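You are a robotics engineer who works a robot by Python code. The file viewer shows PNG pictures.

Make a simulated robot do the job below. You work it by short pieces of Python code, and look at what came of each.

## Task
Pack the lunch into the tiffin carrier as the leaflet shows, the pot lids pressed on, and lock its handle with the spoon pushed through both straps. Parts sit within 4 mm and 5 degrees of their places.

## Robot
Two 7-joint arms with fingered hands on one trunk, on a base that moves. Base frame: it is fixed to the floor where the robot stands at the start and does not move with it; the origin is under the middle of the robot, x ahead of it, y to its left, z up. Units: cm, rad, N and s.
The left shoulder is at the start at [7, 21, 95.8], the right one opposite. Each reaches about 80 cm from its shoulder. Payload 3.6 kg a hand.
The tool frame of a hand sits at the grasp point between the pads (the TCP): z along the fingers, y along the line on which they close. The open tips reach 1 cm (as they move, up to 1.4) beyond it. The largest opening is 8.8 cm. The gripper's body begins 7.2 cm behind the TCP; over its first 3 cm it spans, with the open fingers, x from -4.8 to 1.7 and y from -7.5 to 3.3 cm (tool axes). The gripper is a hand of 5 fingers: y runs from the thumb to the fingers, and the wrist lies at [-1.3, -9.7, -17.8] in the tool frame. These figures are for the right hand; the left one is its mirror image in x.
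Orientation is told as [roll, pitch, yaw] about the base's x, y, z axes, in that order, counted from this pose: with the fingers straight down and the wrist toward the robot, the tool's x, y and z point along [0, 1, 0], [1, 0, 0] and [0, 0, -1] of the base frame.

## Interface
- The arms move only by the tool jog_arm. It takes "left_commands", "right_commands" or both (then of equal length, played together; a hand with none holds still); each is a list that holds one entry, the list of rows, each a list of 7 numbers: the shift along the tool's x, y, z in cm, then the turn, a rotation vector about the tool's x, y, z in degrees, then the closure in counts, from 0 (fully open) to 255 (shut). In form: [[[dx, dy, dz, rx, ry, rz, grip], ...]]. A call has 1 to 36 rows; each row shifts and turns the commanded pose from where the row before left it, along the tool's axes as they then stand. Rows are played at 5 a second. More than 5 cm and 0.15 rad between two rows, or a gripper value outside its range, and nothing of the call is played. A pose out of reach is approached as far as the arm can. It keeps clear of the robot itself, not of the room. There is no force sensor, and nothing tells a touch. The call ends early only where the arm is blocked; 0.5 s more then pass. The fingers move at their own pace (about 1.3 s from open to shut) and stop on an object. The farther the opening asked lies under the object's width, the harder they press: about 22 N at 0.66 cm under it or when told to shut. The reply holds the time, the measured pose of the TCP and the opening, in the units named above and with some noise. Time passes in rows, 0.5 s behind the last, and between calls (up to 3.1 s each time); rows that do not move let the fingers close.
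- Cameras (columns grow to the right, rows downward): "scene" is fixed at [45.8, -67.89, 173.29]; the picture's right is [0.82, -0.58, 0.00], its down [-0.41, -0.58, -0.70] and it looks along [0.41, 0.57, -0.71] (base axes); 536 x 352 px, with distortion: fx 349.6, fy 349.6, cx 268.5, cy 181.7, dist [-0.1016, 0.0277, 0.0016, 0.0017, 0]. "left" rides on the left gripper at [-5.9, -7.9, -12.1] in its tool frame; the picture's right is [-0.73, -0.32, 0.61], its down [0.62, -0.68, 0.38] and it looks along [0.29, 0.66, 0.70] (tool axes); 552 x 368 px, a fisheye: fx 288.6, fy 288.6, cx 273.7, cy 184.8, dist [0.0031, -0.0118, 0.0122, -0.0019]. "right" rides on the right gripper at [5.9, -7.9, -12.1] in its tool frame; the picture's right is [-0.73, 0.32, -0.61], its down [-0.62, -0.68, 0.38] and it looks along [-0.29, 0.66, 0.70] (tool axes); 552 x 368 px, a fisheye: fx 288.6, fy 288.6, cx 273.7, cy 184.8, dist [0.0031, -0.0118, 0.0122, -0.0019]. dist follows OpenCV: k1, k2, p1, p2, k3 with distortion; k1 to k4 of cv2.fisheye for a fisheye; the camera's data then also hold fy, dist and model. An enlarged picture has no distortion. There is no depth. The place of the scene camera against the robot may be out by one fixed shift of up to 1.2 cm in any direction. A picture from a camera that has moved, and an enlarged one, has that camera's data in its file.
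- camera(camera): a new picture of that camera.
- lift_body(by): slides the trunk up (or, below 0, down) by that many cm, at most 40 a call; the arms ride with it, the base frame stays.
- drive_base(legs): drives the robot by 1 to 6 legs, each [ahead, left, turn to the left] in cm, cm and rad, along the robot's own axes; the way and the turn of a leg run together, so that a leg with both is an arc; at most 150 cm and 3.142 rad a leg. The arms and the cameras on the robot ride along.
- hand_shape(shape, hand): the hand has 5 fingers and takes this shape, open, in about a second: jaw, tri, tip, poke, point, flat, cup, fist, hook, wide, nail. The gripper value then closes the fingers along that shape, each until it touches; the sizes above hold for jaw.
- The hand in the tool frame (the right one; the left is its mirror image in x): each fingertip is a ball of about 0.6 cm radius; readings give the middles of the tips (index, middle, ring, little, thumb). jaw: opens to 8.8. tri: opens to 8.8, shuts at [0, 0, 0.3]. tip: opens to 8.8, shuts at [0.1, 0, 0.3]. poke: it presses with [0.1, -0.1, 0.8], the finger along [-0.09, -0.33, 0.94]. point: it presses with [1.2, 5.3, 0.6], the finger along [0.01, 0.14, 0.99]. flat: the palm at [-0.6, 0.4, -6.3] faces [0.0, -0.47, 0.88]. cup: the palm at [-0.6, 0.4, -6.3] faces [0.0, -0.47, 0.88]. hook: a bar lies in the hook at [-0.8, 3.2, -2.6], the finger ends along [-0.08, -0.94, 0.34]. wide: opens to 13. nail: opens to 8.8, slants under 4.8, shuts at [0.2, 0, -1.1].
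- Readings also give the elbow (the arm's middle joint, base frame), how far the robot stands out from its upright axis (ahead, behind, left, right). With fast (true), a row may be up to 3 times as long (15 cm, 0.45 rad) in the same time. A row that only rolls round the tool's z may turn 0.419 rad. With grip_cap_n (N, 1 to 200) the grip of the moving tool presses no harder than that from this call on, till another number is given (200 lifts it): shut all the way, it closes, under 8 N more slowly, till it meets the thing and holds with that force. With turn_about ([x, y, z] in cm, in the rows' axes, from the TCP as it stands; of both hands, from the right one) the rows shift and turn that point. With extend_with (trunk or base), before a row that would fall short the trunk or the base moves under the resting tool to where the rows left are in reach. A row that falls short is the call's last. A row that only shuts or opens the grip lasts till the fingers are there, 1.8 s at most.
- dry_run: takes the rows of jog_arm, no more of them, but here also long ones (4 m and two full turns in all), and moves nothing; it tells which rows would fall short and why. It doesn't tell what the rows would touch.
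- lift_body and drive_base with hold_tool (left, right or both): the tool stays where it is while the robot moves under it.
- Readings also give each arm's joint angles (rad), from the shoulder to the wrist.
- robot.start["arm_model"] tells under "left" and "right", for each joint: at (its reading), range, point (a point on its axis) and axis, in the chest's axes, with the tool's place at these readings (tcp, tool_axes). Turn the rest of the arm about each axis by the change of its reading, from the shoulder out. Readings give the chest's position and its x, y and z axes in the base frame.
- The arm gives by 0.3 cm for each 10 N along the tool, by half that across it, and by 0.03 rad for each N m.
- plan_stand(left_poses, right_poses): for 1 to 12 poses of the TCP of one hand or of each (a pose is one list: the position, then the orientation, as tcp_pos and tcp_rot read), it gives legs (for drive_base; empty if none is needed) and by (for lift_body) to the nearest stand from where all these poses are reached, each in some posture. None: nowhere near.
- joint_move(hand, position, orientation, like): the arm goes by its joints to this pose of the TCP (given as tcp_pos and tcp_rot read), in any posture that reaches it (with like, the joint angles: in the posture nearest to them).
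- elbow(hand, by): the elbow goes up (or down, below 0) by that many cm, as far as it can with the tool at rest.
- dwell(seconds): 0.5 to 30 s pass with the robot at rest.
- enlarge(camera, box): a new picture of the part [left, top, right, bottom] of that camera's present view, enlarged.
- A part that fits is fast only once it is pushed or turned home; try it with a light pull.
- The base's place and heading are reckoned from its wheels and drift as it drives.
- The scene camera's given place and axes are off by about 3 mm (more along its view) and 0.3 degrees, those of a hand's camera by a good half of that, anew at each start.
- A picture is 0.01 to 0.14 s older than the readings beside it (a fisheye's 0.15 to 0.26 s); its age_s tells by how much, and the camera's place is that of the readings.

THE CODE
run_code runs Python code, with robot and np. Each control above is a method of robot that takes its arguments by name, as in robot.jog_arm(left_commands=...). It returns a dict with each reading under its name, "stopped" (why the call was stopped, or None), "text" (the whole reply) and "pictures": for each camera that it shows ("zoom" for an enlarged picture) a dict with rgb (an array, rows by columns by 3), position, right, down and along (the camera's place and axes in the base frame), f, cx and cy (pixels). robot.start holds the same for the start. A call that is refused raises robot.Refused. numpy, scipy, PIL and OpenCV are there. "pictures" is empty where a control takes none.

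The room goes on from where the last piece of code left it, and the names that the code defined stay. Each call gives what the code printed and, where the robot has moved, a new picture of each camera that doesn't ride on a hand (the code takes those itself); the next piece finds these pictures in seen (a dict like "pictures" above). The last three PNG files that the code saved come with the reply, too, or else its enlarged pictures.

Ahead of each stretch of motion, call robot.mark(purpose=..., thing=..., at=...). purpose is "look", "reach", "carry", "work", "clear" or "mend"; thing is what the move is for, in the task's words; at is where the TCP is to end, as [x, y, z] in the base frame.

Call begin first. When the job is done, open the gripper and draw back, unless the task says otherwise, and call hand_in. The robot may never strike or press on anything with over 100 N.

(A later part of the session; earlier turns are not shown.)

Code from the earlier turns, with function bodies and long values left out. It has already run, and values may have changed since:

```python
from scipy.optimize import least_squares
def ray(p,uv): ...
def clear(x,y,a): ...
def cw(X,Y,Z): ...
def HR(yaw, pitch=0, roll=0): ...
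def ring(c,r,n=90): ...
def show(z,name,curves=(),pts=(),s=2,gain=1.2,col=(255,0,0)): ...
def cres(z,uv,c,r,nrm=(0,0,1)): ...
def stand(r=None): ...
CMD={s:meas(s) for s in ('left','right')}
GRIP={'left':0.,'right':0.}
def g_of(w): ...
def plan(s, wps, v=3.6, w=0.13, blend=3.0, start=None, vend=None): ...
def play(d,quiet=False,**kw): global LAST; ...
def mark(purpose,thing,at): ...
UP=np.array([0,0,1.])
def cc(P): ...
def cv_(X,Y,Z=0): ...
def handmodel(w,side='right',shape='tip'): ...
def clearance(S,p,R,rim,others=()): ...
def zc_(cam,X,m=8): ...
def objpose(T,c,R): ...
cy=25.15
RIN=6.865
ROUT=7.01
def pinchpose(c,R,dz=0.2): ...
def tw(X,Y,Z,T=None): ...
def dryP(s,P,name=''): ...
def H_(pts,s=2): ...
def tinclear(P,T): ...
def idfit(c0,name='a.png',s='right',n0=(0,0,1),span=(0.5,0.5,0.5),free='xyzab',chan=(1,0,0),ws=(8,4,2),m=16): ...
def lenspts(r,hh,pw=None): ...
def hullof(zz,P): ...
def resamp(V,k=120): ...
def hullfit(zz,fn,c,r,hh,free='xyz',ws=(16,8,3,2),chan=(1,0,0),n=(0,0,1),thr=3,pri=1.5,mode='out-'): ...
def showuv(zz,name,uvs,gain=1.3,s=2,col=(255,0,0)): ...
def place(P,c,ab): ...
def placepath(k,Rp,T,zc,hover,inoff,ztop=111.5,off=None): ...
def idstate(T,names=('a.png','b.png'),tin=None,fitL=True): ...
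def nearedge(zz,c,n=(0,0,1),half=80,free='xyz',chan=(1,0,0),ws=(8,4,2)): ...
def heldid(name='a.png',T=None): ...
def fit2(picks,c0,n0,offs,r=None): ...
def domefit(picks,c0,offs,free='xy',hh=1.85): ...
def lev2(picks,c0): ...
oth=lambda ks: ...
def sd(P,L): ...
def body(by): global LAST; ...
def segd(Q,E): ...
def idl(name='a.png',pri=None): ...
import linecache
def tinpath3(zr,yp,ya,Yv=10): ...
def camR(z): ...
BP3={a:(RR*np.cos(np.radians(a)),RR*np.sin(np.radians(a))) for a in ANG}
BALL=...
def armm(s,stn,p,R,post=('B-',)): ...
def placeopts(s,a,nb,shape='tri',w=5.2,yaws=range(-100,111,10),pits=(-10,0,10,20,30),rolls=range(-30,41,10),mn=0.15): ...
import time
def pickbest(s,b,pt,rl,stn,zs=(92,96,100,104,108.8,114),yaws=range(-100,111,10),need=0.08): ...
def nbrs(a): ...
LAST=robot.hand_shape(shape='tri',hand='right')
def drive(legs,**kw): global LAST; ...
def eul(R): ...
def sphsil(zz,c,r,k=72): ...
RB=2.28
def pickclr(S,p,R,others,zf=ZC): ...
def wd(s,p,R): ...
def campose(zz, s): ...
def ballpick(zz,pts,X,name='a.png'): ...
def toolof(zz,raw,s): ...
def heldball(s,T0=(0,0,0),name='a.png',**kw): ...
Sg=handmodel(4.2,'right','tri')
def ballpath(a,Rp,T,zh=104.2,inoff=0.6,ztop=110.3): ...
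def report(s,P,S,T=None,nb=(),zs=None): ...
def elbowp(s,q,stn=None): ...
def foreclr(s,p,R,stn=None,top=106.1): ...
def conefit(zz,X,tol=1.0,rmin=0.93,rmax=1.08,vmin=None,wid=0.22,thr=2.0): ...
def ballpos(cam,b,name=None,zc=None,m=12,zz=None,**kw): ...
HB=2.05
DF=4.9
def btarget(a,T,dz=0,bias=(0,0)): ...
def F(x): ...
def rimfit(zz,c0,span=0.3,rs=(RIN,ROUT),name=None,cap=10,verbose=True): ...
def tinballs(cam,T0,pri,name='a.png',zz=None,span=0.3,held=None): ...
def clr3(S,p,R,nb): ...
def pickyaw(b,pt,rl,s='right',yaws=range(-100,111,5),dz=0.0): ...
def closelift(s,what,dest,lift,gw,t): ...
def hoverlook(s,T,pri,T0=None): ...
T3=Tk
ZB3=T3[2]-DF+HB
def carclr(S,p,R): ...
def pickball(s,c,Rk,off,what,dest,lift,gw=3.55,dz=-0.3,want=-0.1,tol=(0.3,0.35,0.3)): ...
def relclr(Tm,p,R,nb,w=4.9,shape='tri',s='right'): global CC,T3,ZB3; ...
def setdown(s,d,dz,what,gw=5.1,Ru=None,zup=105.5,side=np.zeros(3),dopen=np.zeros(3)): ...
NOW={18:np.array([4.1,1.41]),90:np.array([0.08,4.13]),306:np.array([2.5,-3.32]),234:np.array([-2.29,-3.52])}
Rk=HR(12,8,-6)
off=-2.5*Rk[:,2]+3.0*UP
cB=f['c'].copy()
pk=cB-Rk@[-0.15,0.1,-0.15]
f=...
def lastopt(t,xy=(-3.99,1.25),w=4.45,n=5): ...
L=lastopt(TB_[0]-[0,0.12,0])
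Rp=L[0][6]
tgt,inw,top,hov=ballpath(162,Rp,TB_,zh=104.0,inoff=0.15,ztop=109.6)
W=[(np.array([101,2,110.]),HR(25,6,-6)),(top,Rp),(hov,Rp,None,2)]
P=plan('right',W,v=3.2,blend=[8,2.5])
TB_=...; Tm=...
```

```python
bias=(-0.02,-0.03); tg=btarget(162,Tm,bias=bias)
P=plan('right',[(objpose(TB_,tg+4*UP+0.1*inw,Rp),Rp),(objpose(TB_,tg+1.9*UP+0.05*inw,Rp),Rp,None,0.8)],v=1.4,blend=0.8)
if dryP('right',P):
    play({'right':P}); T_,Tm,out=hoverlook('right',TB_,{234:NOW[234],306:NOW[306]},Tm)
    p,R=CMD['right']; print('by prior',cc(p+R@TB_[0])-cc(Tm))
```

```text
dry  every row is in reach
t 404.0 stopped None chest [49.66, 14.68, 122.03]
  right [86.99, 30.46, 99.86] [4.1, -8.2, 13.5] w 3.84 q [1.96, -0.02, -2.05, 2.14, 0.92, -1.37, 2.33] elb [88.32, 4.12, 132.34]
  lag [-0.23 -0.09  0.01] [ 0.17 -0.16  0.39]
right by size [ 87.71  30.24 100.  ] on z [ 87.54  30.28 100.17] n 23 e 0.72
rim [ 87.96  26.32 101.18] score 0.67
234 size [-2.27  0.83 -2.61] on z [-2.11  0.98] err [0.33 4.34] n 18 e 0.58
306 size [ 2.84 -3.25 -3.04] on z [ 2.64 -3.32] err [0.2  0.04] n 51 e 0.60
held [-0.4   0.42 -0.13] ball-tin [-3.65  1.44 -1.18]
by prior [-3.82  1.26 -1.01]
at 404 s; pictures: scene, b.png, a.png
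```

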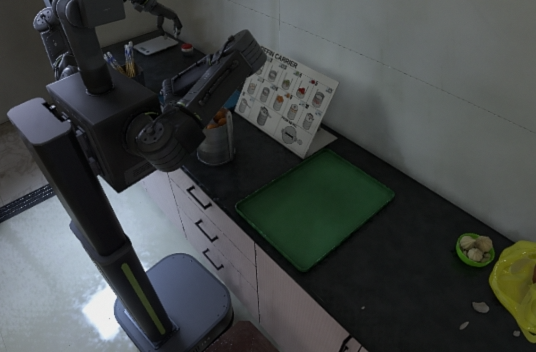

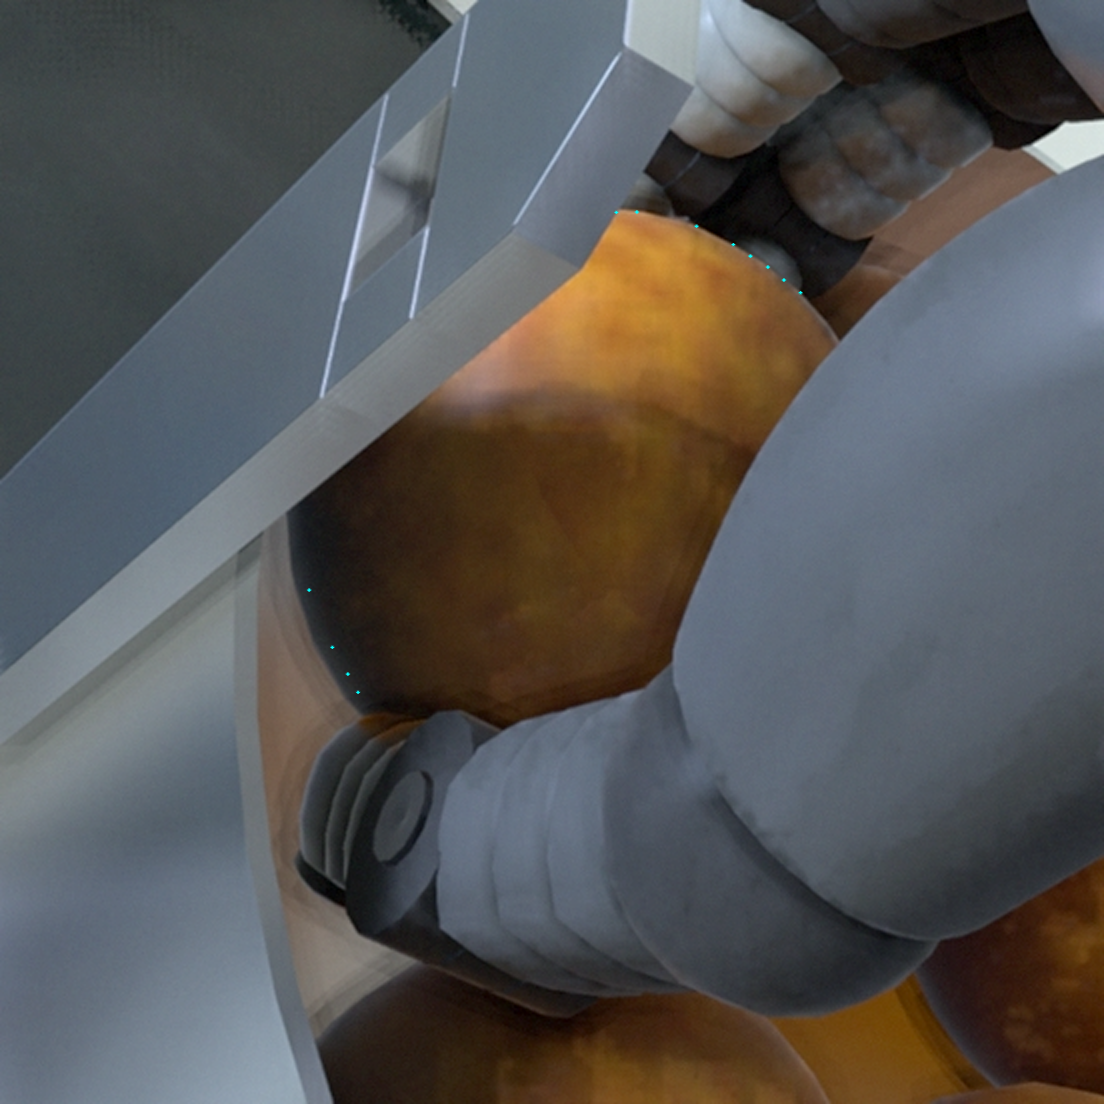

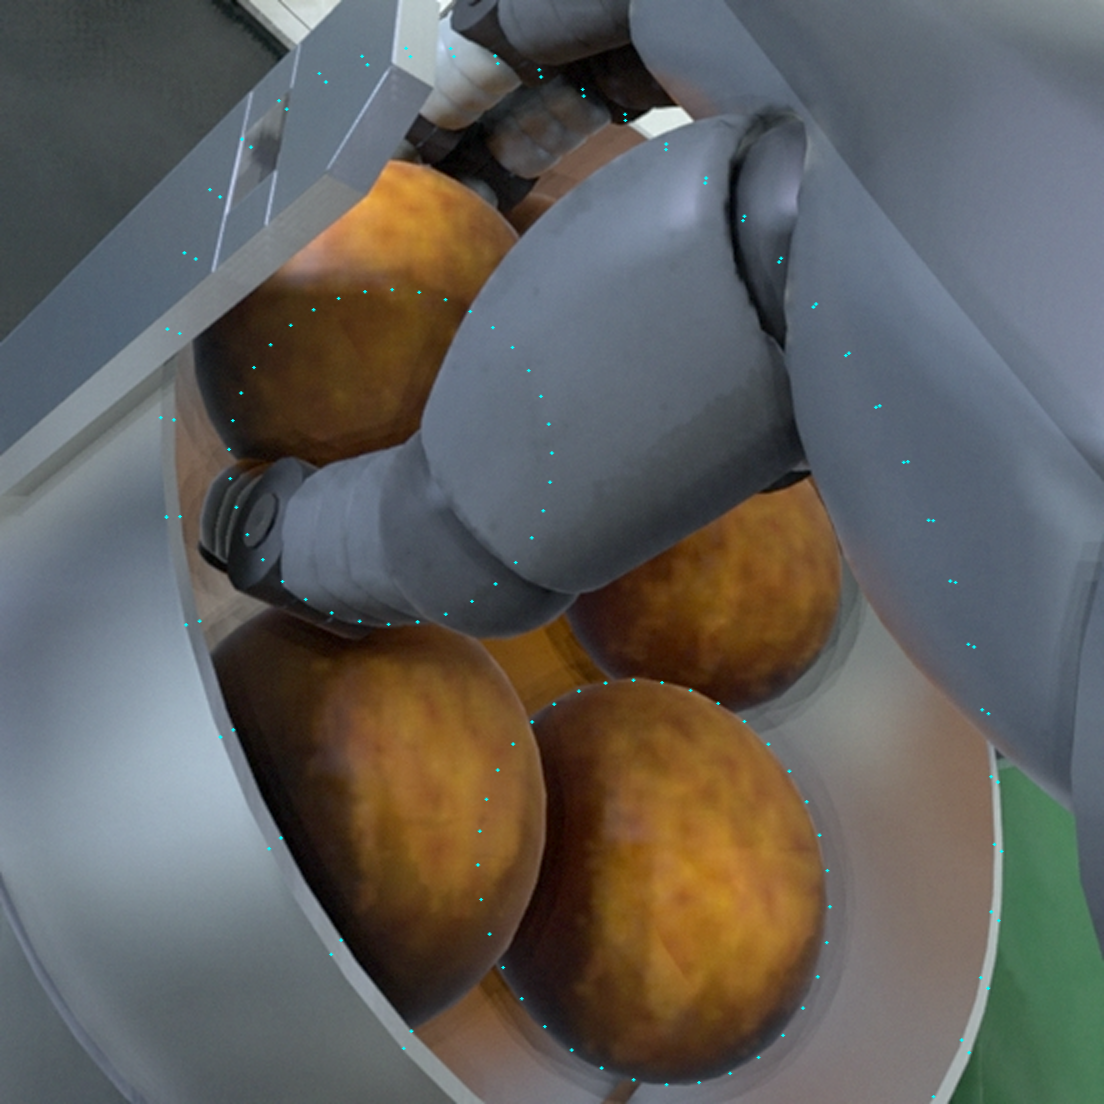

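```python
tg=btarget(162,Tm,bias=(-0.02,-0.03))
P=plan('right',[(objpose(TB_,tg+1.4*UP,Rp),Rp),(objpose(TB_,tg+0.2*UP,Rp),Rp)],v=0.5,blend=0.2)
if dryP('right',P):
    play({'right':P}); Tm,out=tinballs('right',Tm,{306:NOW[306]},span=0.3)
    p,R=CMD['right']; print('by prior',cc(p+R@TB_[0])-cc(Tm))
```

```text
dry  every row is in reach
t 405.3 stopped None chest [49.77, 14.77, 122.26]
  right [86.98, 30.6, 98.37] [4.1, -8.2, 13.5] w 3.84 q [1.89, -0.02, -2.06, 2.12, 0.87, -1.4, 2.33] elb [88.94, 4.6, 130.45]
  lag [-0.18 -0.07  0.17] [ 0.17 -0.16  0.39]
rim [ 87.9   26.45 101.24] score 0.58
306 size [ 2.44 -3.37 -2.79] on z [ 2.51 -3.34] err [0.07 0.01] n 46 e 0.67
by prior [-3.83  1.25 -2.71]
at 405 s; pictures: scene, a.png
```

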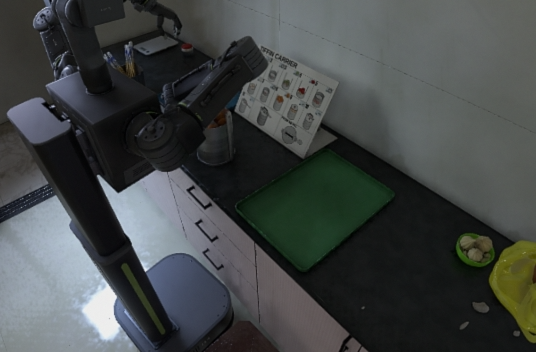

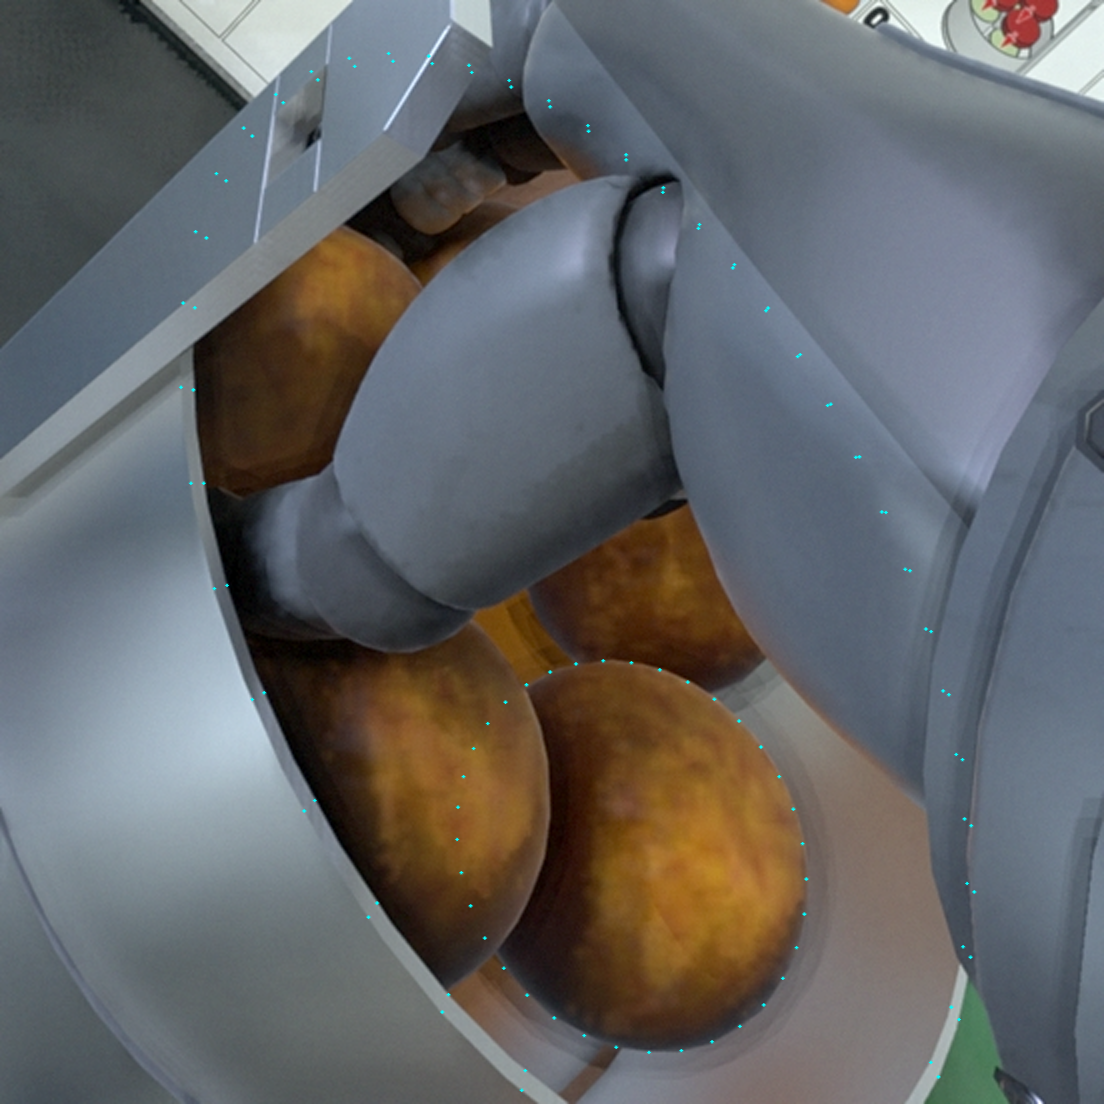

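```python
p,R=CMD['right']; g=GRIP['right']; q=p+cv_(-0.08,0,-0.17)
play({'right':[(0.4*p+0.6*q,R,g),(q,R,g)]},quiet=True)
mark('clear','fifth ball',np.r_[q[:2],108])
play({'right':[(q,R,g_of(4.6))]},quiet=True); print(LAST['right_grip_width'],LAST['right_fingertips'])
P=plan('right',[(q+1.6*UP,R,None,0.7),(q+4.5*UP+0.2*inw,R),(cw(-1.5,0.5,108.5),HR(cy+5,3,-4))],v=2.2,blend=[0.5,1.5])
report('right',P,handmodel(4.45,'right','tri'),nb=[90,234])
if dryP('right',P):
    play({'right':P})
    Tm,out=tinballs('right',T3,{**NOW,162:BP3[162]},span=0.5)
```

```text
4.53 [[0.61, 2.76, 0.47], [-0.7, 2.93, 0.27], [-2.13, -0.47, -5.28], [-3.13, -0.58, -5.75], [-0.11, -2.94, 0.31]]
[-4.1  1.5 98.6] strap 1.5 wall 0.0 nb -0.1 ball 0.9 d 35 [0.19]
[-4.1  1.5 99.2] strap 1.7 wall 0.0 nb 0.0 ball 0.9 d 34 [0.19]
[ -4.1   1.5 100.5] strap 1.8 wall 0.2 nb 0.5 ball 0.9 d 34 [0.19]
[ -3.8   1.4 102.5] strap 2.1 wall 1.0 nb 1.5 ball 1.1 d 34 [0.21]
[ -3.2   1.2 104.3] strap 3.1 wall 2.7 nb 2.7 ball 1.8 d 33 [0.29]
[ -2.5   0.9 106.2] strap 4.2 wall 4.5 nb 4.3 ball 2.5 d 32 [0.3]
[ -1.8   0.6 107.8] strap 5.0 wall 6.1 nb 5.9 ball 3.4 d 32 [0.28]
[ -1.5   0.5 108.5] strap 5.3 wall 6.9 nb 6.7 ball 4.0 d 31 [0.28]
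dry  every row is in reach
t 410.2 stopped None chest [49.68, 14.69, 122.14]
  right [87.14, 27.77, 108.58] [3.8, -3.2, 30.2] w 4.64 q [2.21, 0.26, -1.97, 2.25, 1.15, -1.04, 1.88] elb [86.48, -4.91, 139.19]
  lag [-0.18 -0.15  0.08] [-0.06 -0.21  0.04]
rim [ 87.9   26.59 101.15] score 1.65
18 size [ 4.41  1.58 -3.31] on z [4.21 1.37] err [0.26 0.09] n 39 e 0.54
90 size [ 0.13  4.05 -2.83] on z [0.13 4.07] err [ 0.13 -0.08] n 73 e 0.73
306 size [ 2.58 -3.33 -2.83] on z [ 2.58 -3.33] err [0.14 0.03] n 52 e 0.57
234 size [-2.06 -3.76 -2.87] on z [-2.07 -3.77] err [ 0.37 -0.41] n 44 e 0.40
162 size [-3.9   0.86 -2.18] on z [-3.84  1.17] err [ 0.11 -0.11] n 57 e 0.78
at 410 s; pictures: scene, a.png
```

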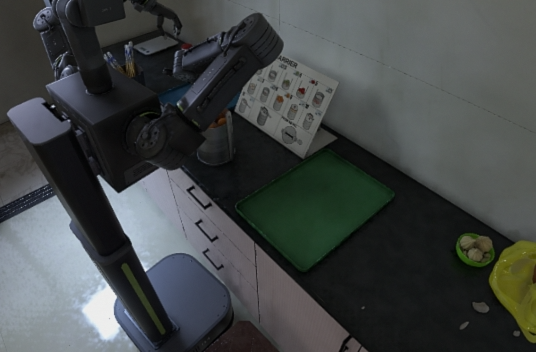

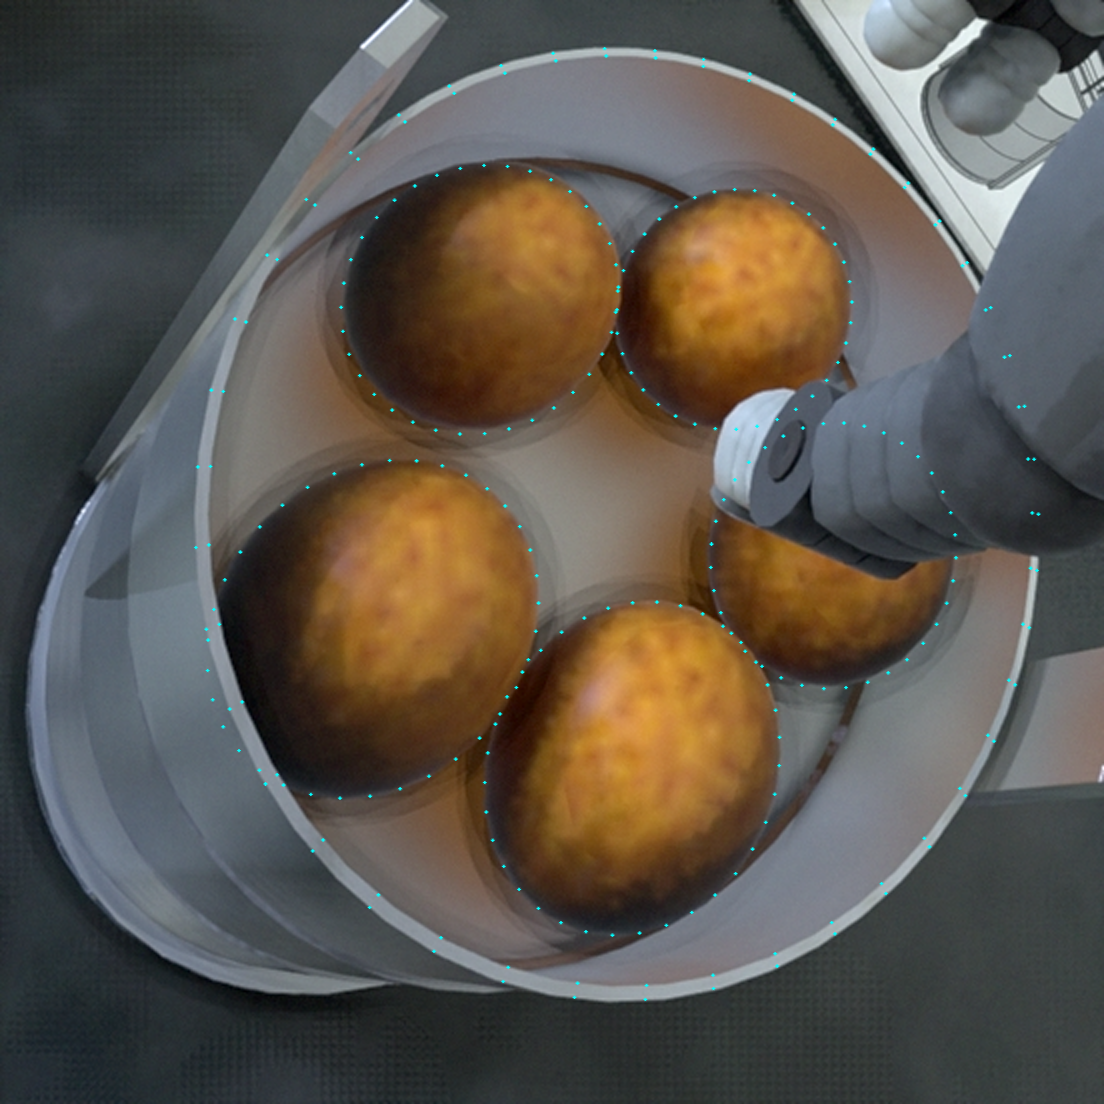

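```python
NOW={18:np.array([4.13,1.4]),90:np.array([0.11,4.09]),306:np.array([2.56,-3.33]),234:np.array([-2.07,-3.77]),162:np.array([-3.85,1.15])}; st=stand()
def pokemodel():
    S=handmodel(0.0,'right','tip'); S=S[S[:,4]!=2]; E=[]
    S[S[:,4]==1,2]+=0.3   # knuckles a little lower, to be safe
    for a,b,ra,rb in (([0.89,0.08,-3.22],[0.9,-1.6,-2.8],0.6,0.8),([0.9,-1.6,-2.8],[0.4,-3.0,-4.2],0.8,0.95),([0.4,-3.0,-4.2],[0,-3.6,-6.5],1.2,1.4)):
        for t in np.linspace(0,1,6): E.append([*(np.array(a)*(1-t)+np.array(b)*t),ra*(1-t)+rb*t,2])
    return np.vstack([S,E])
MOD={'poke':(pokemodel(),np.array([0.0,0.6,0.2]),0)}
for w in (4.8,5.6,7,8.6):
    for sh_ in ('tip','tri'): MOD[sh_+'%.1f'%w]=(handmodel(w,'right',sh_),np.array([0,-(w/2+0.6),0.2]),2)
cb=tw(*NOW[234],ZB3,T3); OB=np.array([tw(*NOW[a],ZB3,T3) for a in (18,90,306,162)])
def nudgeclr(S,tip,tag,R,u,h):
    d=np.sqrt(2.85**2-h*h); out=[]
    for s_ in (-0.2,0.45):
        p=cb-u*(d-s_)+h*UP-R@tip; P=p+S[:,:3]@R.T; c=clearance(S,p,R,T3[2])
        o=(np.linalg.norm(P[:,None]-OB[None],axis=2).min(1)-S[:,3]).min()-RB
        k=~((S[:,4]==tag)&(np.linalg.norm(S[:,:3]-tip,axis=1)<1.5)); own=(np.linalg.norm(P[k]-(cb+u*max(s_,0)),axis=1)-S[k,3]).min()-RB
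        out.append((c['strap'][0]-0.3,c['wall'][0],o,own+0.1))
    return np.min(out,0),p
t0=time.time(); RESN={}
for name in ('poke','tip5.6','tip7.0','tip8.6','tri8.6'):
    S,tip,tag=MOD[name]; L=[]
    for az in (125,135,145):
        u=cv_(np.cos(np.radians(az)),np.sin(np.radians(az)))
        for h in (0.2,0.8):
            for yw in range(-30,151,15):
                for pt in range(-40,31,10):
                    for rl in range(-30,51,10):
                        R=HR(cy+yw,pt,rl); m,p=nudgeclr(S,tip,tag,R,u,h)
                        if m.min()>-0.1: L.append((m.min(),az,h,yw,pt,rl,m.round(2),p,R))
    L.sort(key=lambda x:-x[0]); RESN[name]=L; k=0
    for l in L[:60]:
        a=armm('right',st,l[7],l[8])
        if a>0.1: print(name,l[1:7],'arm %.2f'%a); k+=1
        if k>=6: break
    print(time.time()-t0)
```

```text
poke (145, 0.8, 90, 0, 0, array([2.94, 0.1 , 0.3 , 0.13])) arm 0.41
poke (145, 0.8, 105, 10, -10, array([0.85, 0.41, 0.3 , 0.1 ])) arm 0.41
poke (135, 0.8, 75, 0, 0, array([3.35, 0.08, 0.76, 0.08])) arm 0.30
poke (145, 0.8, 120, 10, 0, array([1.13, 0.06, 0.3 , 0.38])) arm 0.41
poke (125, 0.8, 60, 10, 0, array([3.34, 0.03, 0.29, 0.26])) arm 0.14
poke (125, 0.8, 60, 0, 0, array([4.  , 0.18, 0.45, 0.02])) arm 0.20
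6.844975233078003
tip5.6 (135, 0.8, 120, 10, 0, array([1.93, 0.55, 0.71, 0.68])) arm 0.45
tip5.6 (135, 0.8, 135, 10, 0, array([2.96, 0.55, 0.71, 0.59])) arm 0.36
tip5.6 (135, 0.8, 150, 10, 10, array([3.39, 0.55, 0.68, 0.68])) arm 0.31
tip5.6 (135, 0.8, 120, 20, 0, array([1.44, 0.55, 0.53, 0.7 ])) arm 0.42
tip5.6 (135, 0.8, 90, 20, -10, array([0.82, 0.55, 0.53, 0.79])) arm 0.54
tip5.6 (135, 0.8, 150, 0, 0, array([3.91, 0.53, 0.79, 0.56])) arm 0.32
14.385350704193115
tip7.0 (135, 0.8, 90, 20, -10, array([0.74, 0.55, 0.65, 0.71])) arm 0.55
tip7.0 (135, 0.8, 120, 20, 0, array([1.99, 0.55, 0.67, 0.68])) arm 0.43
tip7.0 (135, 0.8, 135, 20, 0, array([2.61, 0.55, 0.66, 0.57])) arm 0.20
tip7.0 (135, 0.8, 150, 20, 10, array([2.28, 0.55, 0.63, 0.65])) arm 0.19
tip7.0 (135, 0.8, 135, 10, 0, array([3.14, 0.55, 0.79, 0.59])) arm 0.37
tip7.0 (135, 0.8, 150, 10, 0, array([3.8 , 0.55, 0.79, 0.53])) arm 0.18
21.682493925094604
tip8.6 (135, 0.8, 135, 30, 0, array([1.36, 0.55, 0.62, 0.57])) arm 0.16
tip8.6 (135, 0.8, 120, 30, 0, array([0.83, 0.55, 0.64, 0.69])) arm 0.30
tip8.6 (135, 0.8, 135, 20, 0, array([3.13, 0.55, 0.76, 0.59])) arm 0.22
tip8.6 (135, 0.8, 135, 30, 10, array([0.81, 0.55, 0.63, 0.76])) arm 0.27
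tip8.6 (135, 0.8, 75, 20, -20, array([0.53, 0.55, 0.62, 0.59])) arm 0.55
tip8.6 (135, 0.8, 120, 20, 0, array([2.2 , 0.52, 0.77, 0.66])) arm 0.45
28.67285990715027
tri8.6 (135, 0.8, 135, 30, 0, array([1.36, 0.55, 0.62, 0.57])) arm 0.16
tri8.6 (135, 0.8, 120, 30, 0, array([0.83, 0.55, 0.64, 0.69])) arm 0.30
tri8.6 (135, 0.8, 135, 20, 0, array([3.13, 0.55, 0.76, 0.59])) arm 0.22
tri8.6 (135, 0.8, 135, 30, 10, array([0.81, 0.55, 0.63, 0.76])) arm 0.27
tri8.6 (135, 0.8, 120, 20, 0, array([2.2 , 0.52, 0.77, 0.66])) arm 0.45
tri8.6 (135, 0.8, 150, 20, 0, array([2.76, 0.55, 0.77, 0.52])) arm 0.10
36.58735418319702
at 410 s; pictures: none, as the robot has not moved
```

```python
for name in ('tri7.0','tri8.6'):
    S,tip,tag=MOD[name]; L=[]
    for az in (135,140):
        u=cv_(np.cos(np.radians(az)),np.sin(np.radians(az)))
        for h in (0.4,):
            for yw in range(70,136,10):
                for pt in range(0,26,5):
                    for rl in range(-25,11,5):
                        R=HR(cy+yw,pt,rl); m,p=nudgeclr(S,tip,tag,R,u,h)
                        L.append((m.min()-0.001*yw,az,h,yw,pt,rl,m.round(2),p,R))
    L.sort(key=lambda x:-x[0])
    for l in L[:7]: print(name,l[1:7],'arm %.2f'%armm('right',st,l[7],l[8]))
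```

```text
tri7.0 (135, 0.4, 80, 10, -10, array([0.59, 0.49, 0.6 , 0.48])) arm 0.48
tri7.0 (135, 0.4, 90, 15, -10, array([0.48, 0.49, 0.53, 0.5 ])) arm 0.55
tri7.0 (135, 0.4, 100, 20, -5, array([0.7 , 0.49, 0.49, 0.57])) arm 0.56
tri7.0 (135, 0.4, 80, 15, -10, array([0.68, 0.46, 0.56, 0.56])) arm 0.47
tri7.0 (135, 0.4, 100, 15, -5, array([0.49, 0.48, 0.58, 0.52])) arm 0.56
tri7.0 (135, 0.4, 80, 15, -15, array([0.45, 0.47, 0.45, 0.5 ])) arm 0.53
tri7.0 (135, 0.4, 120, 15, 0, array([2.04, 0.49, 0.59, 0.5 ])) arm 0.43
tri8.6 (135, 0.4, 80, 20, -10, array([0.56, 0.47, 0.58, 0.53])) arm 0.47
tri8.6 (135, 0.4, 100, 25, -5, array([0.5 , 0.48, 0.55, 0.55])) arm 0.53
tri8.6 (135, 0.4, 110, 25, -5, array([1.07, 0.49, 0.52, 0.48])) arm 0.43
tri8.6 (135, 0.4, 120, 25, 0, array([1.33, 0.49, 0.55, 0.52])) arm 0.41
tri8.6 (135, 0.4, 80, 25, -10, array([0.66, 0.44, 0.53, 0.6 ])) arm 0.46
tri8.6 (135, 0.4, 80, 15, -10, array([0.43, 0.49, 0.62, 0.44])) arm 0.48
tri8.6 (135, 0.4, 130, 25, 5, array([1.39, 0.48, 0.55, 0.56])) arm 0.36
at 410 s; pictures: none, as the robot has not moved
```

```python
Rn=HR(cy+80,12,-10); TH=np.array([0,-4.1,0.3]); u=cv_(np.cos(np.radians(136)),np.sin(np.radians(136))); hN=0.4
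def thumbpose(T,s_,dz=0): return tw(*NOW[234],T[2]-DF+HB,T)-u*(np.sqrt(2.82**2-hN**2)-s_)+(hN+dz)*UP-Rn@TH
S7=handmodel(7.0,'right','tri')
W=[(thumbpose(T3,-0.2,9),Rn,g_of(7.0)),(thumbpose(T3,-0.2,3.6),Rn,None,2)]
P=plan('right',W,blend=2); report('right',P,S7,nb=list(NOW))
if dryP('right',P+plan('right',[(thumbpose(T3,0.45),Rn)],start=P[-1][:2],v=2)):
    mark('mend','the front left ball',thumbpose(T3,0.45))
    play({'right':P}); print(LAST['right_fingertips'])
    Tm,out=tinballs('right',T3,{234:NOW[234],306:NOW[306]},span=0.5)
```

```text
[ -1.6   0.3 108.5] strap 5.6 wall 6.6 nb 6.6 ball 3.9 d 31 [0.27]
[ -1.7   0.  108.6] strap 5.1 wall 6.5 nb 6.6 ball 3.8 d 31 [0.26]
[ -1.9  -0.5 108.6] strap 4.4 wall 6.4 nb 6.7 ball 3.6 d 30 [0.24]
[ -2.1  -1.  108.7] strap 3.7 wall 6.3 nb 6.8 ball 3.5 d 30 [0.23]
[ -2.3  -1.5 108.8] strap 3.3 wall 6.3 nb 6.9 ball 3.3 d 30 [0.23]
[ -2.5  -2.  108.8] strap 3.1 wall 6.2 nb 7.0 ball 3.2 d 31 [0.24]
[ -2.8  -2.5 108.9] strap 3.0 wall 6.2 nb 7.0 ball 3.2 d 31 [0.26]
[ -3.  -3. 109.] strap 3.0 wall 6.1 nb 7.1 ball 3.2 d 32 [0.28]
[ -3.2  -3.5 109. ] strap 3.0 wall 6.1 nb 7.1 ball 3.3 d 32 [0.31]
[ -3.4  -4.  109.1] strap 3.0 wall 6.1 nb 7.1 ball 3.4 d 33 [0.35]
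[ -3.6  -4.5 109.2] strap 3.4 wall 6.1 nb 7.1 ball 3.6 d 34 [0.39]
[ -3.8  -4.9 108.5] strap 3.3 wall 5.4 nb 6.4 ball 3.4 d 35 [0.43]
[ -3.8  -5.  106.5] strap 2.1 wall 3.4 nb 4.5 ball 2.9 d 35 [0.43]
[ -3.8  -5.  104.7] strap 1.6 wall 1.8 nb 2.9 ball 2.9 d 35 [0.43]
[ -3.8  -5.  103.8] strap 1.5 wall 1.1 nb 2.2 ball 2.9 d 35 [0.44]
dry  every row is in reach
t 413.8 stopped None chest [49.93, 14.68, 122.21]
  right [81.12, 27.61, 103.99] [10.0, -11.9, 105.2] w 6.95 q [1.71, 0.55, -1.83, 2.1, 2.01, -0.54, -0.33] elb [90.23, -12.45, 125.36]
  lag [-0.24 -0.08  0.15] [-0.14 -0.01  0.05]
[[0.86, 4.01, 0.27], [-0.7, 4.0, 0.27], [-2.15, -0.62, -4.57], [-3.02, -0.64, -5.19], [0.0, -4.1, 0.28]]
rim [ 87.7   26.7  101.12] score 0.99
234 size [-1.33 -4.22 -1.74] on z [-1.87 -3.76] err [ 0.57 -0.4 ] n 22 e 0.88
306 size [ 2.35 -3.   -3.46] on z [ 2.49 -3.27] err [0.05 0.09] n 12 e 0.38
at 414 s; pictures: scene, a.png
```

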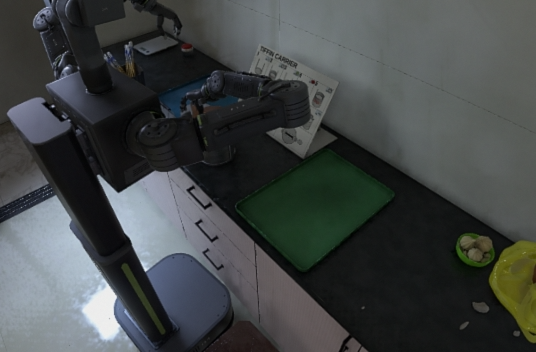

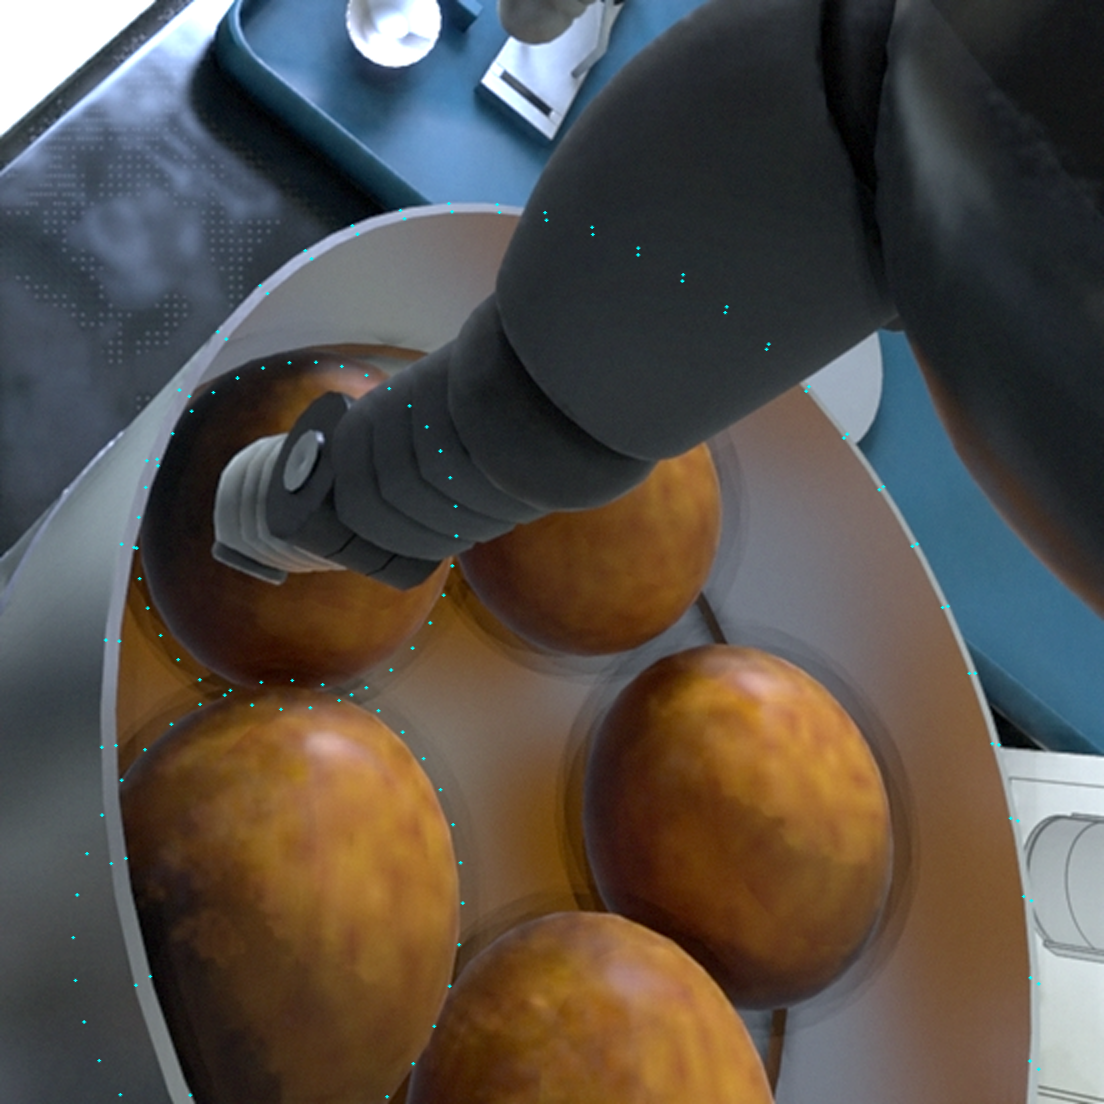

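```python
P=plan('right',[(thumbpose(Tm,-0.2,2.2),Rn),(thumbpose(Tm,-0.2,-0.1),Rn,None,0.7)],v=1.2,blend=0.5)
def thumbstate(T0,name='a.png'):
    z,zz=zc_('right',np.r_[ring(T0,7.3),ring(T0-4*UP,6)],6); T=rimfit(zz,T0,0.3); p,R=CMD['right']; th=p+R@TH
    cb=tw(*NOW[234],T[2]-DF+HB,T); print('thumb',(cc(th)-cc(T)).round(2),'to ball',np.linalg.norm(th-cb).round(2))
    show(zz,name,[ring(T,RIN)[::2],ring(T,ROUT)[::2]]+[sphsil(zz,tw(*NOW[a],T[2]-DF+HB,T),RB)[::2] for a in NOW],pts=[th],gain=1.6,col=(0,255,255)); return T,zz
if dryP('right',P):
    play({'right':P}); Tm,zz=thumbstate(Tm)
```

```text
dry  every row is in reach
t 415.5 stopped None chest [49.83, 14.81, 122.59]
  right [81.24, 27.79, 99.89] [10.1, -12.0, 105.1] w 6.96 q [1.63, 0.52, -1.9, 2.06, 1.93, -0.48, -0.36] elb [90.69, -11.46, 123.22]
  lag [-0.22 -0.17  0.18] [-0.06  0.13  0.02]
rim [ 87.69  26.6  101.32] score 0.51
thumb [ 0.   -5.8  -2.75] to ball 2.9
at 415 s; pictures: scene, a.png
```

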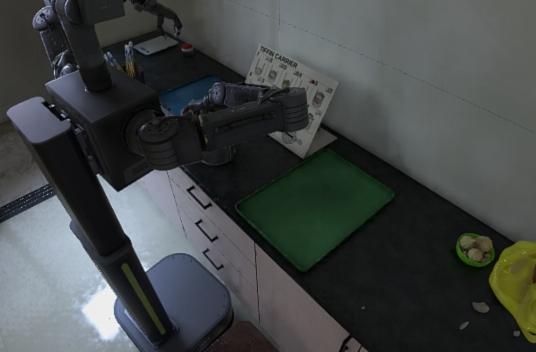

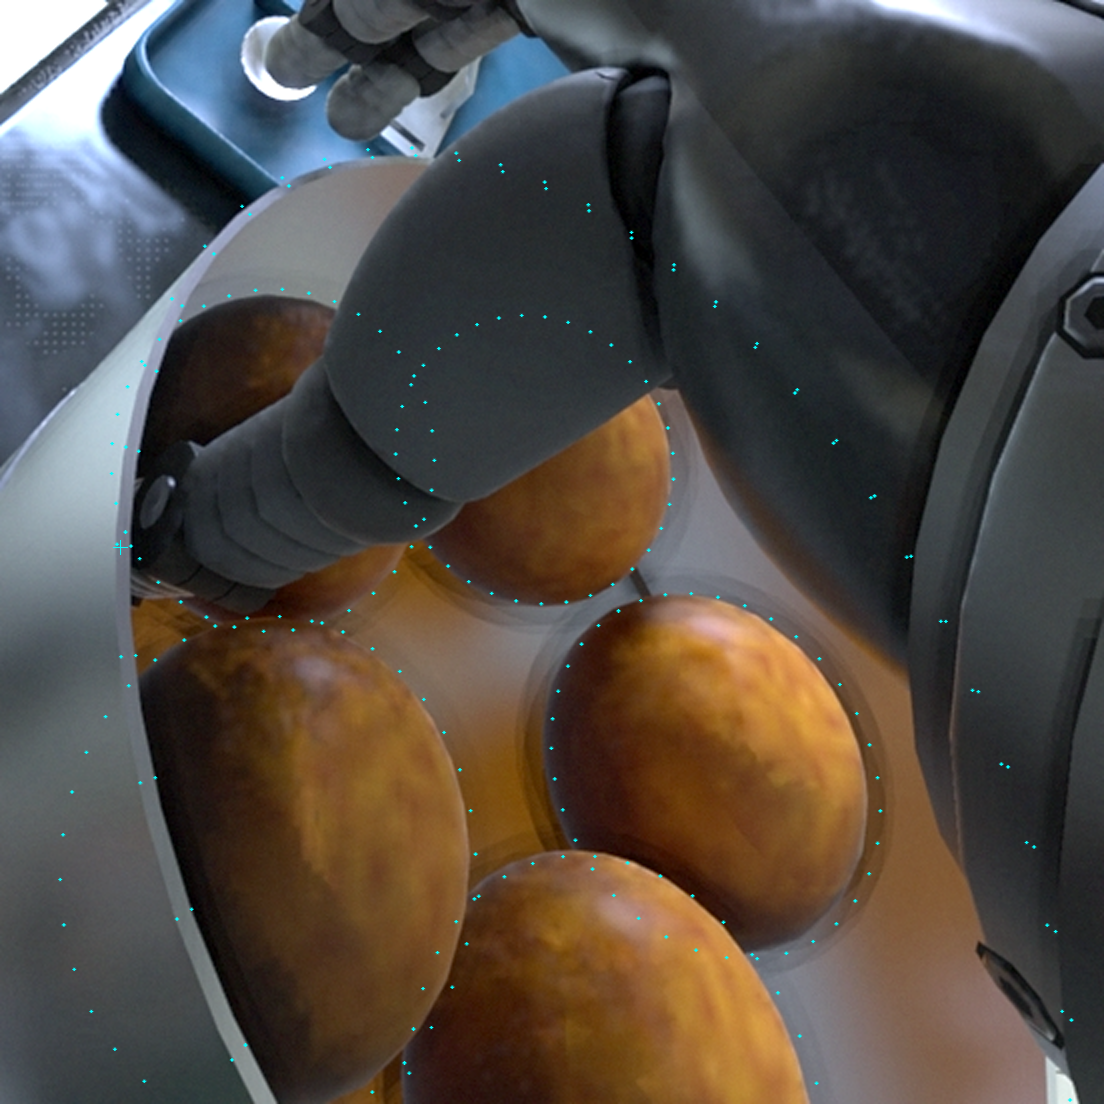

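```python
p,R=CMD['right']; zz0=zz
play({'right':[(p+u*k,R,GRIP['right']) for k in (0.15,0.32,0.5,0.65)]})
def ballsjoint(zz,T0,picks,known,rimpts=None):
    # tin centre from known balls (and rim points), then each picked ball on the floor
    def F(x):
        T=T0+x; out=[]
        for a in known:
            c=tw(*NOW[a],T[2]-DF+HB,T); v=c-zz['position']; L=np.linalg.norm(v); out.append((np.arccos(ray(zz,H_(picks[a]))@(v/L))-np.arcsin(RB/L))*zz['f'])
        if rimpts is not None: out.append(cres(zz,H_(rimpts),T,RIN))
        return np.concatenate(out)
    o=least_squares(F,np.zeros(3),loss='soft_l1'); T=T0+o.x; print('tin',T.round(2),'e %.2f'%o.fun.std()); res={}
    for a in picks:
        def G(x):
            c=tw(*(NOW[a]+x),T[2]-DF+HB,T); v=c-zz['position']; L=np.linalg.norm(v); return np.r_[(np.arccos(ray(zz,H_(picks[a]))@(v/L))-np.arcsin(RB/L))*zz['f'],x*0.5]
        o=least_squares(G,np.zeros(2),loss='soft_l1'); res[a]=NOW[a]+o.x; print(a,res[a].round(2),'err',(res[a]-BP3[a]).round(2),'e %.2f'%o.fun.std())
    return T,res
z,zz=zc_('right',np.r_[ring(Tm,7.3),ring(Tm-4*UP,6)],6); show(zz,'a.png',gain=1.8)
```

```text
t 416.6 stopped None chest [49.84, 14.82, 122.59]
  right [81.47, 28.57, 99.88] [10.1, -12.0, 105.1] w 6.96 q [1.62, 0.5, -1.89, 2.04, 1.94, -0.48, -0.37] elb [90.68, -11.23, 123.18]
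  lag [-0.2  -0.01  0.17] [-0.06  0.13  0.02]
at 417 s; pictures: scene, a.png
```

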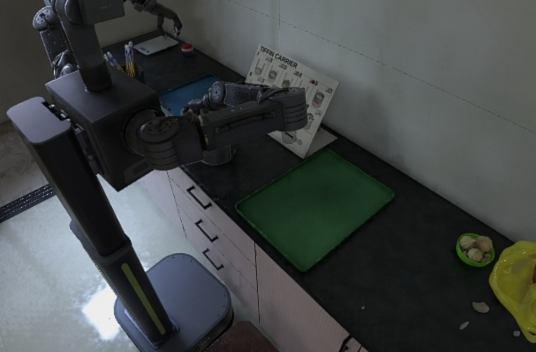

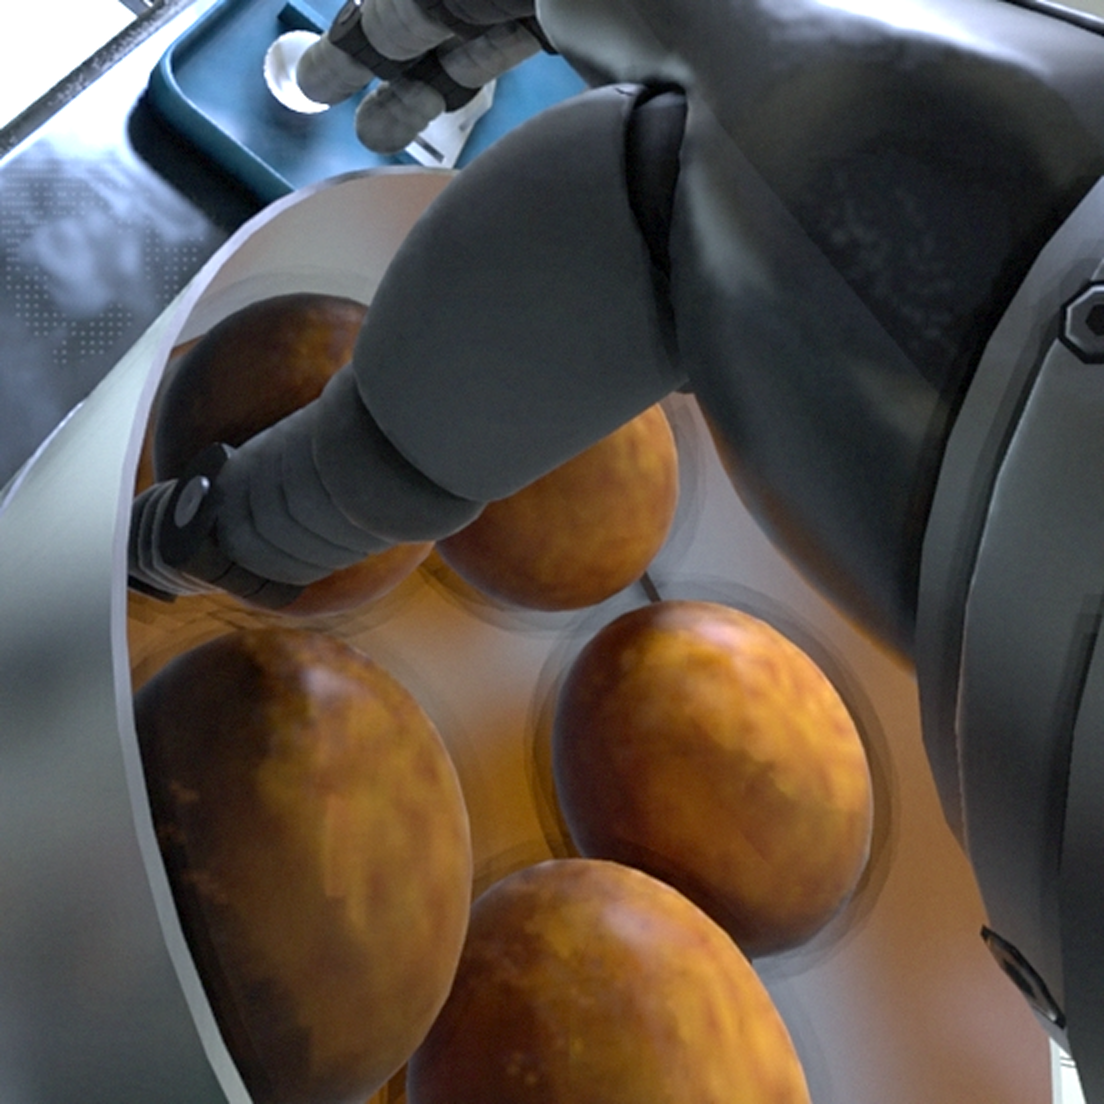

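```python
pk_={234:[(153,440),(165,385),(200,337),(250,303),(305,293),(360,303),(432,547),(395,587),(340,612),(300,616)],
162:[(665,410),(678,470),(668,540),(630,587),(570,611),(510,603),(460,573)],
90:[(553,740),(570,670),(620,617),(690,601),(760,620),(830,690),(870,780),(865,870),(825,930),(770,954),(565,820)],
306:[(140,688),(200,647),(275,628),(350,645),(420,707),(462,800),(472,890),(450,990),(405,1065)],
18:[(480,897),(530,868),(585,859),(660,882),(730,940),(780,1015),(803,1080)]}
T_,res=ballsjoint(zz,Tm,pk_,[162,90,306,18],[(290,197),(235,255),(180,330),(145,430),(128,560),(130,680),(160,850),(205,990),(245,1085)])
```

```text
Traceback (most recent call last):
  File "code268", line 7, in <module>
    T_,res=ballsjoint(zz,Tm,pk_,[162,90,306,18],[(290,197),(235,255),(180,330),(145,430),(128,560),(130,680),(160,850),(205,990),(245,1085)])
           ~~~~~~~~~~^^^^^^^^^^^^^^^^^^^^^^^^^^^^^^^^^^^^^^^^^^^^^^^^^^^^^^^^^^^^^^^^^^^^^^^^^^^^^^^^^^^^^^^^^^^^^^^^^^^^^^^^^^^^^^^^^^^^^^^^
  File "code267", line 12, in ballsjoint
    o=least_squares(F,np.zeros(3),loss='soft_l1'); T=T0+o.x; print('tin',T.round(2),'e %.2f'%o.fun.std()); res={}
  File "code267", line 9, in F
    c=tw(*NOW[a],T[2]-DF+HB,T); v=c-zz['position']; L=np.linalg.norm(v); out.append((np.arccos(ray(zz,H_(picks[a]))@(v/L))-np.arcsin(RB/L))*zz['f'])
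                                                                                                      ~~^^^^^^^^^^
  File "code80", line 2, in H_
    def H_(pts,s=2): return np.array([h(*q,s) for q in pts])
                                      ~^^^^^^
TypeError: 'float' object is not callable
at 417 s; pictures: none, as the robot has not moved
```

```python
import re
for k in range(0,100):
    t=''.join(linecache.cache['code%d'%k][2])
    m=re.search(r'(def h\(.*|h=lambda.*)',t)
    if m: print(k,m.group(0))
def H_(pts,s=2): return (np.array(pts,float)+0.5)/s-0.5
T_,res=ballsjoint(zz,Tm,pk_,[162,90,306,18],[(290,197),(235,255),(180,330),(145,430),(128,560),(130,680),(160,850),(205,990),(245,1085)])
```

```text
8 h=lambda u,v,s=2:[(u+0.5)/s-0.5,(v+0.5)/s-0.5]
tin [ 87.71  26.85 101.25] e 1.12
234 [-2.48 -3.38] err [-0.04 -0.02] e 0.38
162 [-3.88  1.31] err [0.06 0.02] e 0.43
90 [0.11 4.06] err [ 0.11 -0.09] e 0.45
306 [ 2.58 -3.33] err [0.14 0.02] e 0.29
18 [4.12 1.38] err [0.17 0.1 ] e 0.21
at 417 s; pictures: none, as the robot has not moved
```

```python
NOW.update(res); st=stand()
LID=np.array([93.72,54.26,86.27]); HND=np.array([82.4,60.9,90.7]); BOWL=np.array([77.55,51.1,86.8])
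for s in ('left','right'):
    print(s)
    for zc in (106,112,117,122):
        stn=st[:3]+[zc]
        print(zc,'lid pick',[round(float(armm(s,stn,LID+0.8*UP,HR(y))),2) for y in (-20,0,20,40)],'lid put',[round(float(armm(s,stn,cw(0,0,102.5),HR(y))),2) for y in (-40,-20,0,25,50)],
          'handle',round(float(armm(s,stn,HND,HR(5.5))),2),[round(float(armm(s,stn,cw(0,0,z_),HR(cy,pt))),2) for z_,pt in ((112,0),(107.5,0),(107.5,-10))])
def spoonm(s,stn,rl=0):
    return [armm(s,stn,BOWL,HR(6,0,rl)),armm(s,stn,BOWL+22*UP,HR(6,0,rl)),armm(s,stn,cw(31,0,104),HR(cy,0,rl)),armm(s,stn,cw(12,0,104),HR(cy,0,rl))]
L=[]
for y in (22,28,34,40,46):
    for x in (36,40,44,47):
        for a in (0.2,0.5):
            if min(clear(x,y,a+0.011))<4.5: continue
            for zc in (104,112,120):
                m=spoonm('right',[x,y,a,zc]); L.append((min(m),x,y,a,zc,np.round(m,2)))
L.sort(key=lambda l:-l[0])
for l in L[:14]: print(l[1:])
```

```text
left
106 lid pick [0.5, 0.41, 0.31, 0.13] lid put [0.3, 0.25, 0.24, 0.21, 0.11] handle 0.18 [0.1, 0.14, 0.15]
112 lid pick [0.59, 0.49, 0.43, 0.18] lid put [0.22, 0.16, 0.16, 0.23, 0.2] handle 0.26 [0.16, 0.23, 0.22]
117 lid pick [0.66, 0.56, 0.49, 0.22] lid put [0.18, 0.12, 0.12, 0.19, 0.22] handle 0.34 [0.23, 0.23, 0.29]
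122 lid pick [0.75, 0.66, 0.53, 0.27] lid put [0.18, 0.12, 0.11, 0.19, 0.26] handle 0.4 [0.23, 0.2, 0.28]
right
106 lid pick [0.0, 0.0, 0.0, 0.0] lid put [0.02, 0.18, 0.25, 0.34, 0.39] handle 0.0 [0.21, 0.28, 0.24]
112 lid pick [0.0, 0.0, 0.0, 0.0] lid put [0.14, 0.22, 0.33, 0.33, 0.31] handle 0.0 [0.3, 0.36, 0.35]
117 lid pick [0.0, 0.0, 0.0, 0.0] lid put [0.08, 0.2, 0.35, 0.29, 0.28] handle 0.0 [0.36, 0.33, 0.42]
122 lid pick [0.0, 0.0, 0.0, 0.0] lid put [0.12, 0.19, 0.27, 0.29, 0.27] handle 0.0 [0.32, 0.29, 0.41]
(36, 40, 0.2, 112, array([0.29, 0.32, 0.28, 0.33]))
(36, 34, 0.2, 112, array([0.25, 0.32, 0.32, 0.29]))
(40, 40, 0.2, 120, array([0.21, 0.36, 0.42, 0.42]))
(40, 34, 0.2, 112, array([0.2 , 0.27, 0.33, 0.27]))
(36, 22, 0.5, 120, array([0.2 , 0.27, 0.25, 0.25]))
(36, 40, 0.2, 120, array([0.19, 0.37, 0.41, 0.43]))
(36, 34, 0.2, 104, array([0.25, 0.18, 0.19, 0.18]))
(36, 34, 0.2, 120, array([0.17, 0.3 , 0.45, 0.39]))
(44, 40, 0.2, 120, array([0.16, 0.29, 0.25, 0.18]))
(40, 28, 0.2, 104, array([0.14, 0.16, 0.22, 0.33]))
(36, 28, 0.2, 104, array([0.18, 0.14, 0.21, 0.34]))
(36, 34, 0.5, 120, array([0.14, 0.25, 0.21, 0.18]))
(44, 34, 0.2, 112, array([0.14, 0.22, 0.15, 0.25]))
(36, 22, 0.5, 112, array([0.23, 0.21, 0.14, 0.16]))
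at 417 s; pictures: none, as the robot has not moved
```

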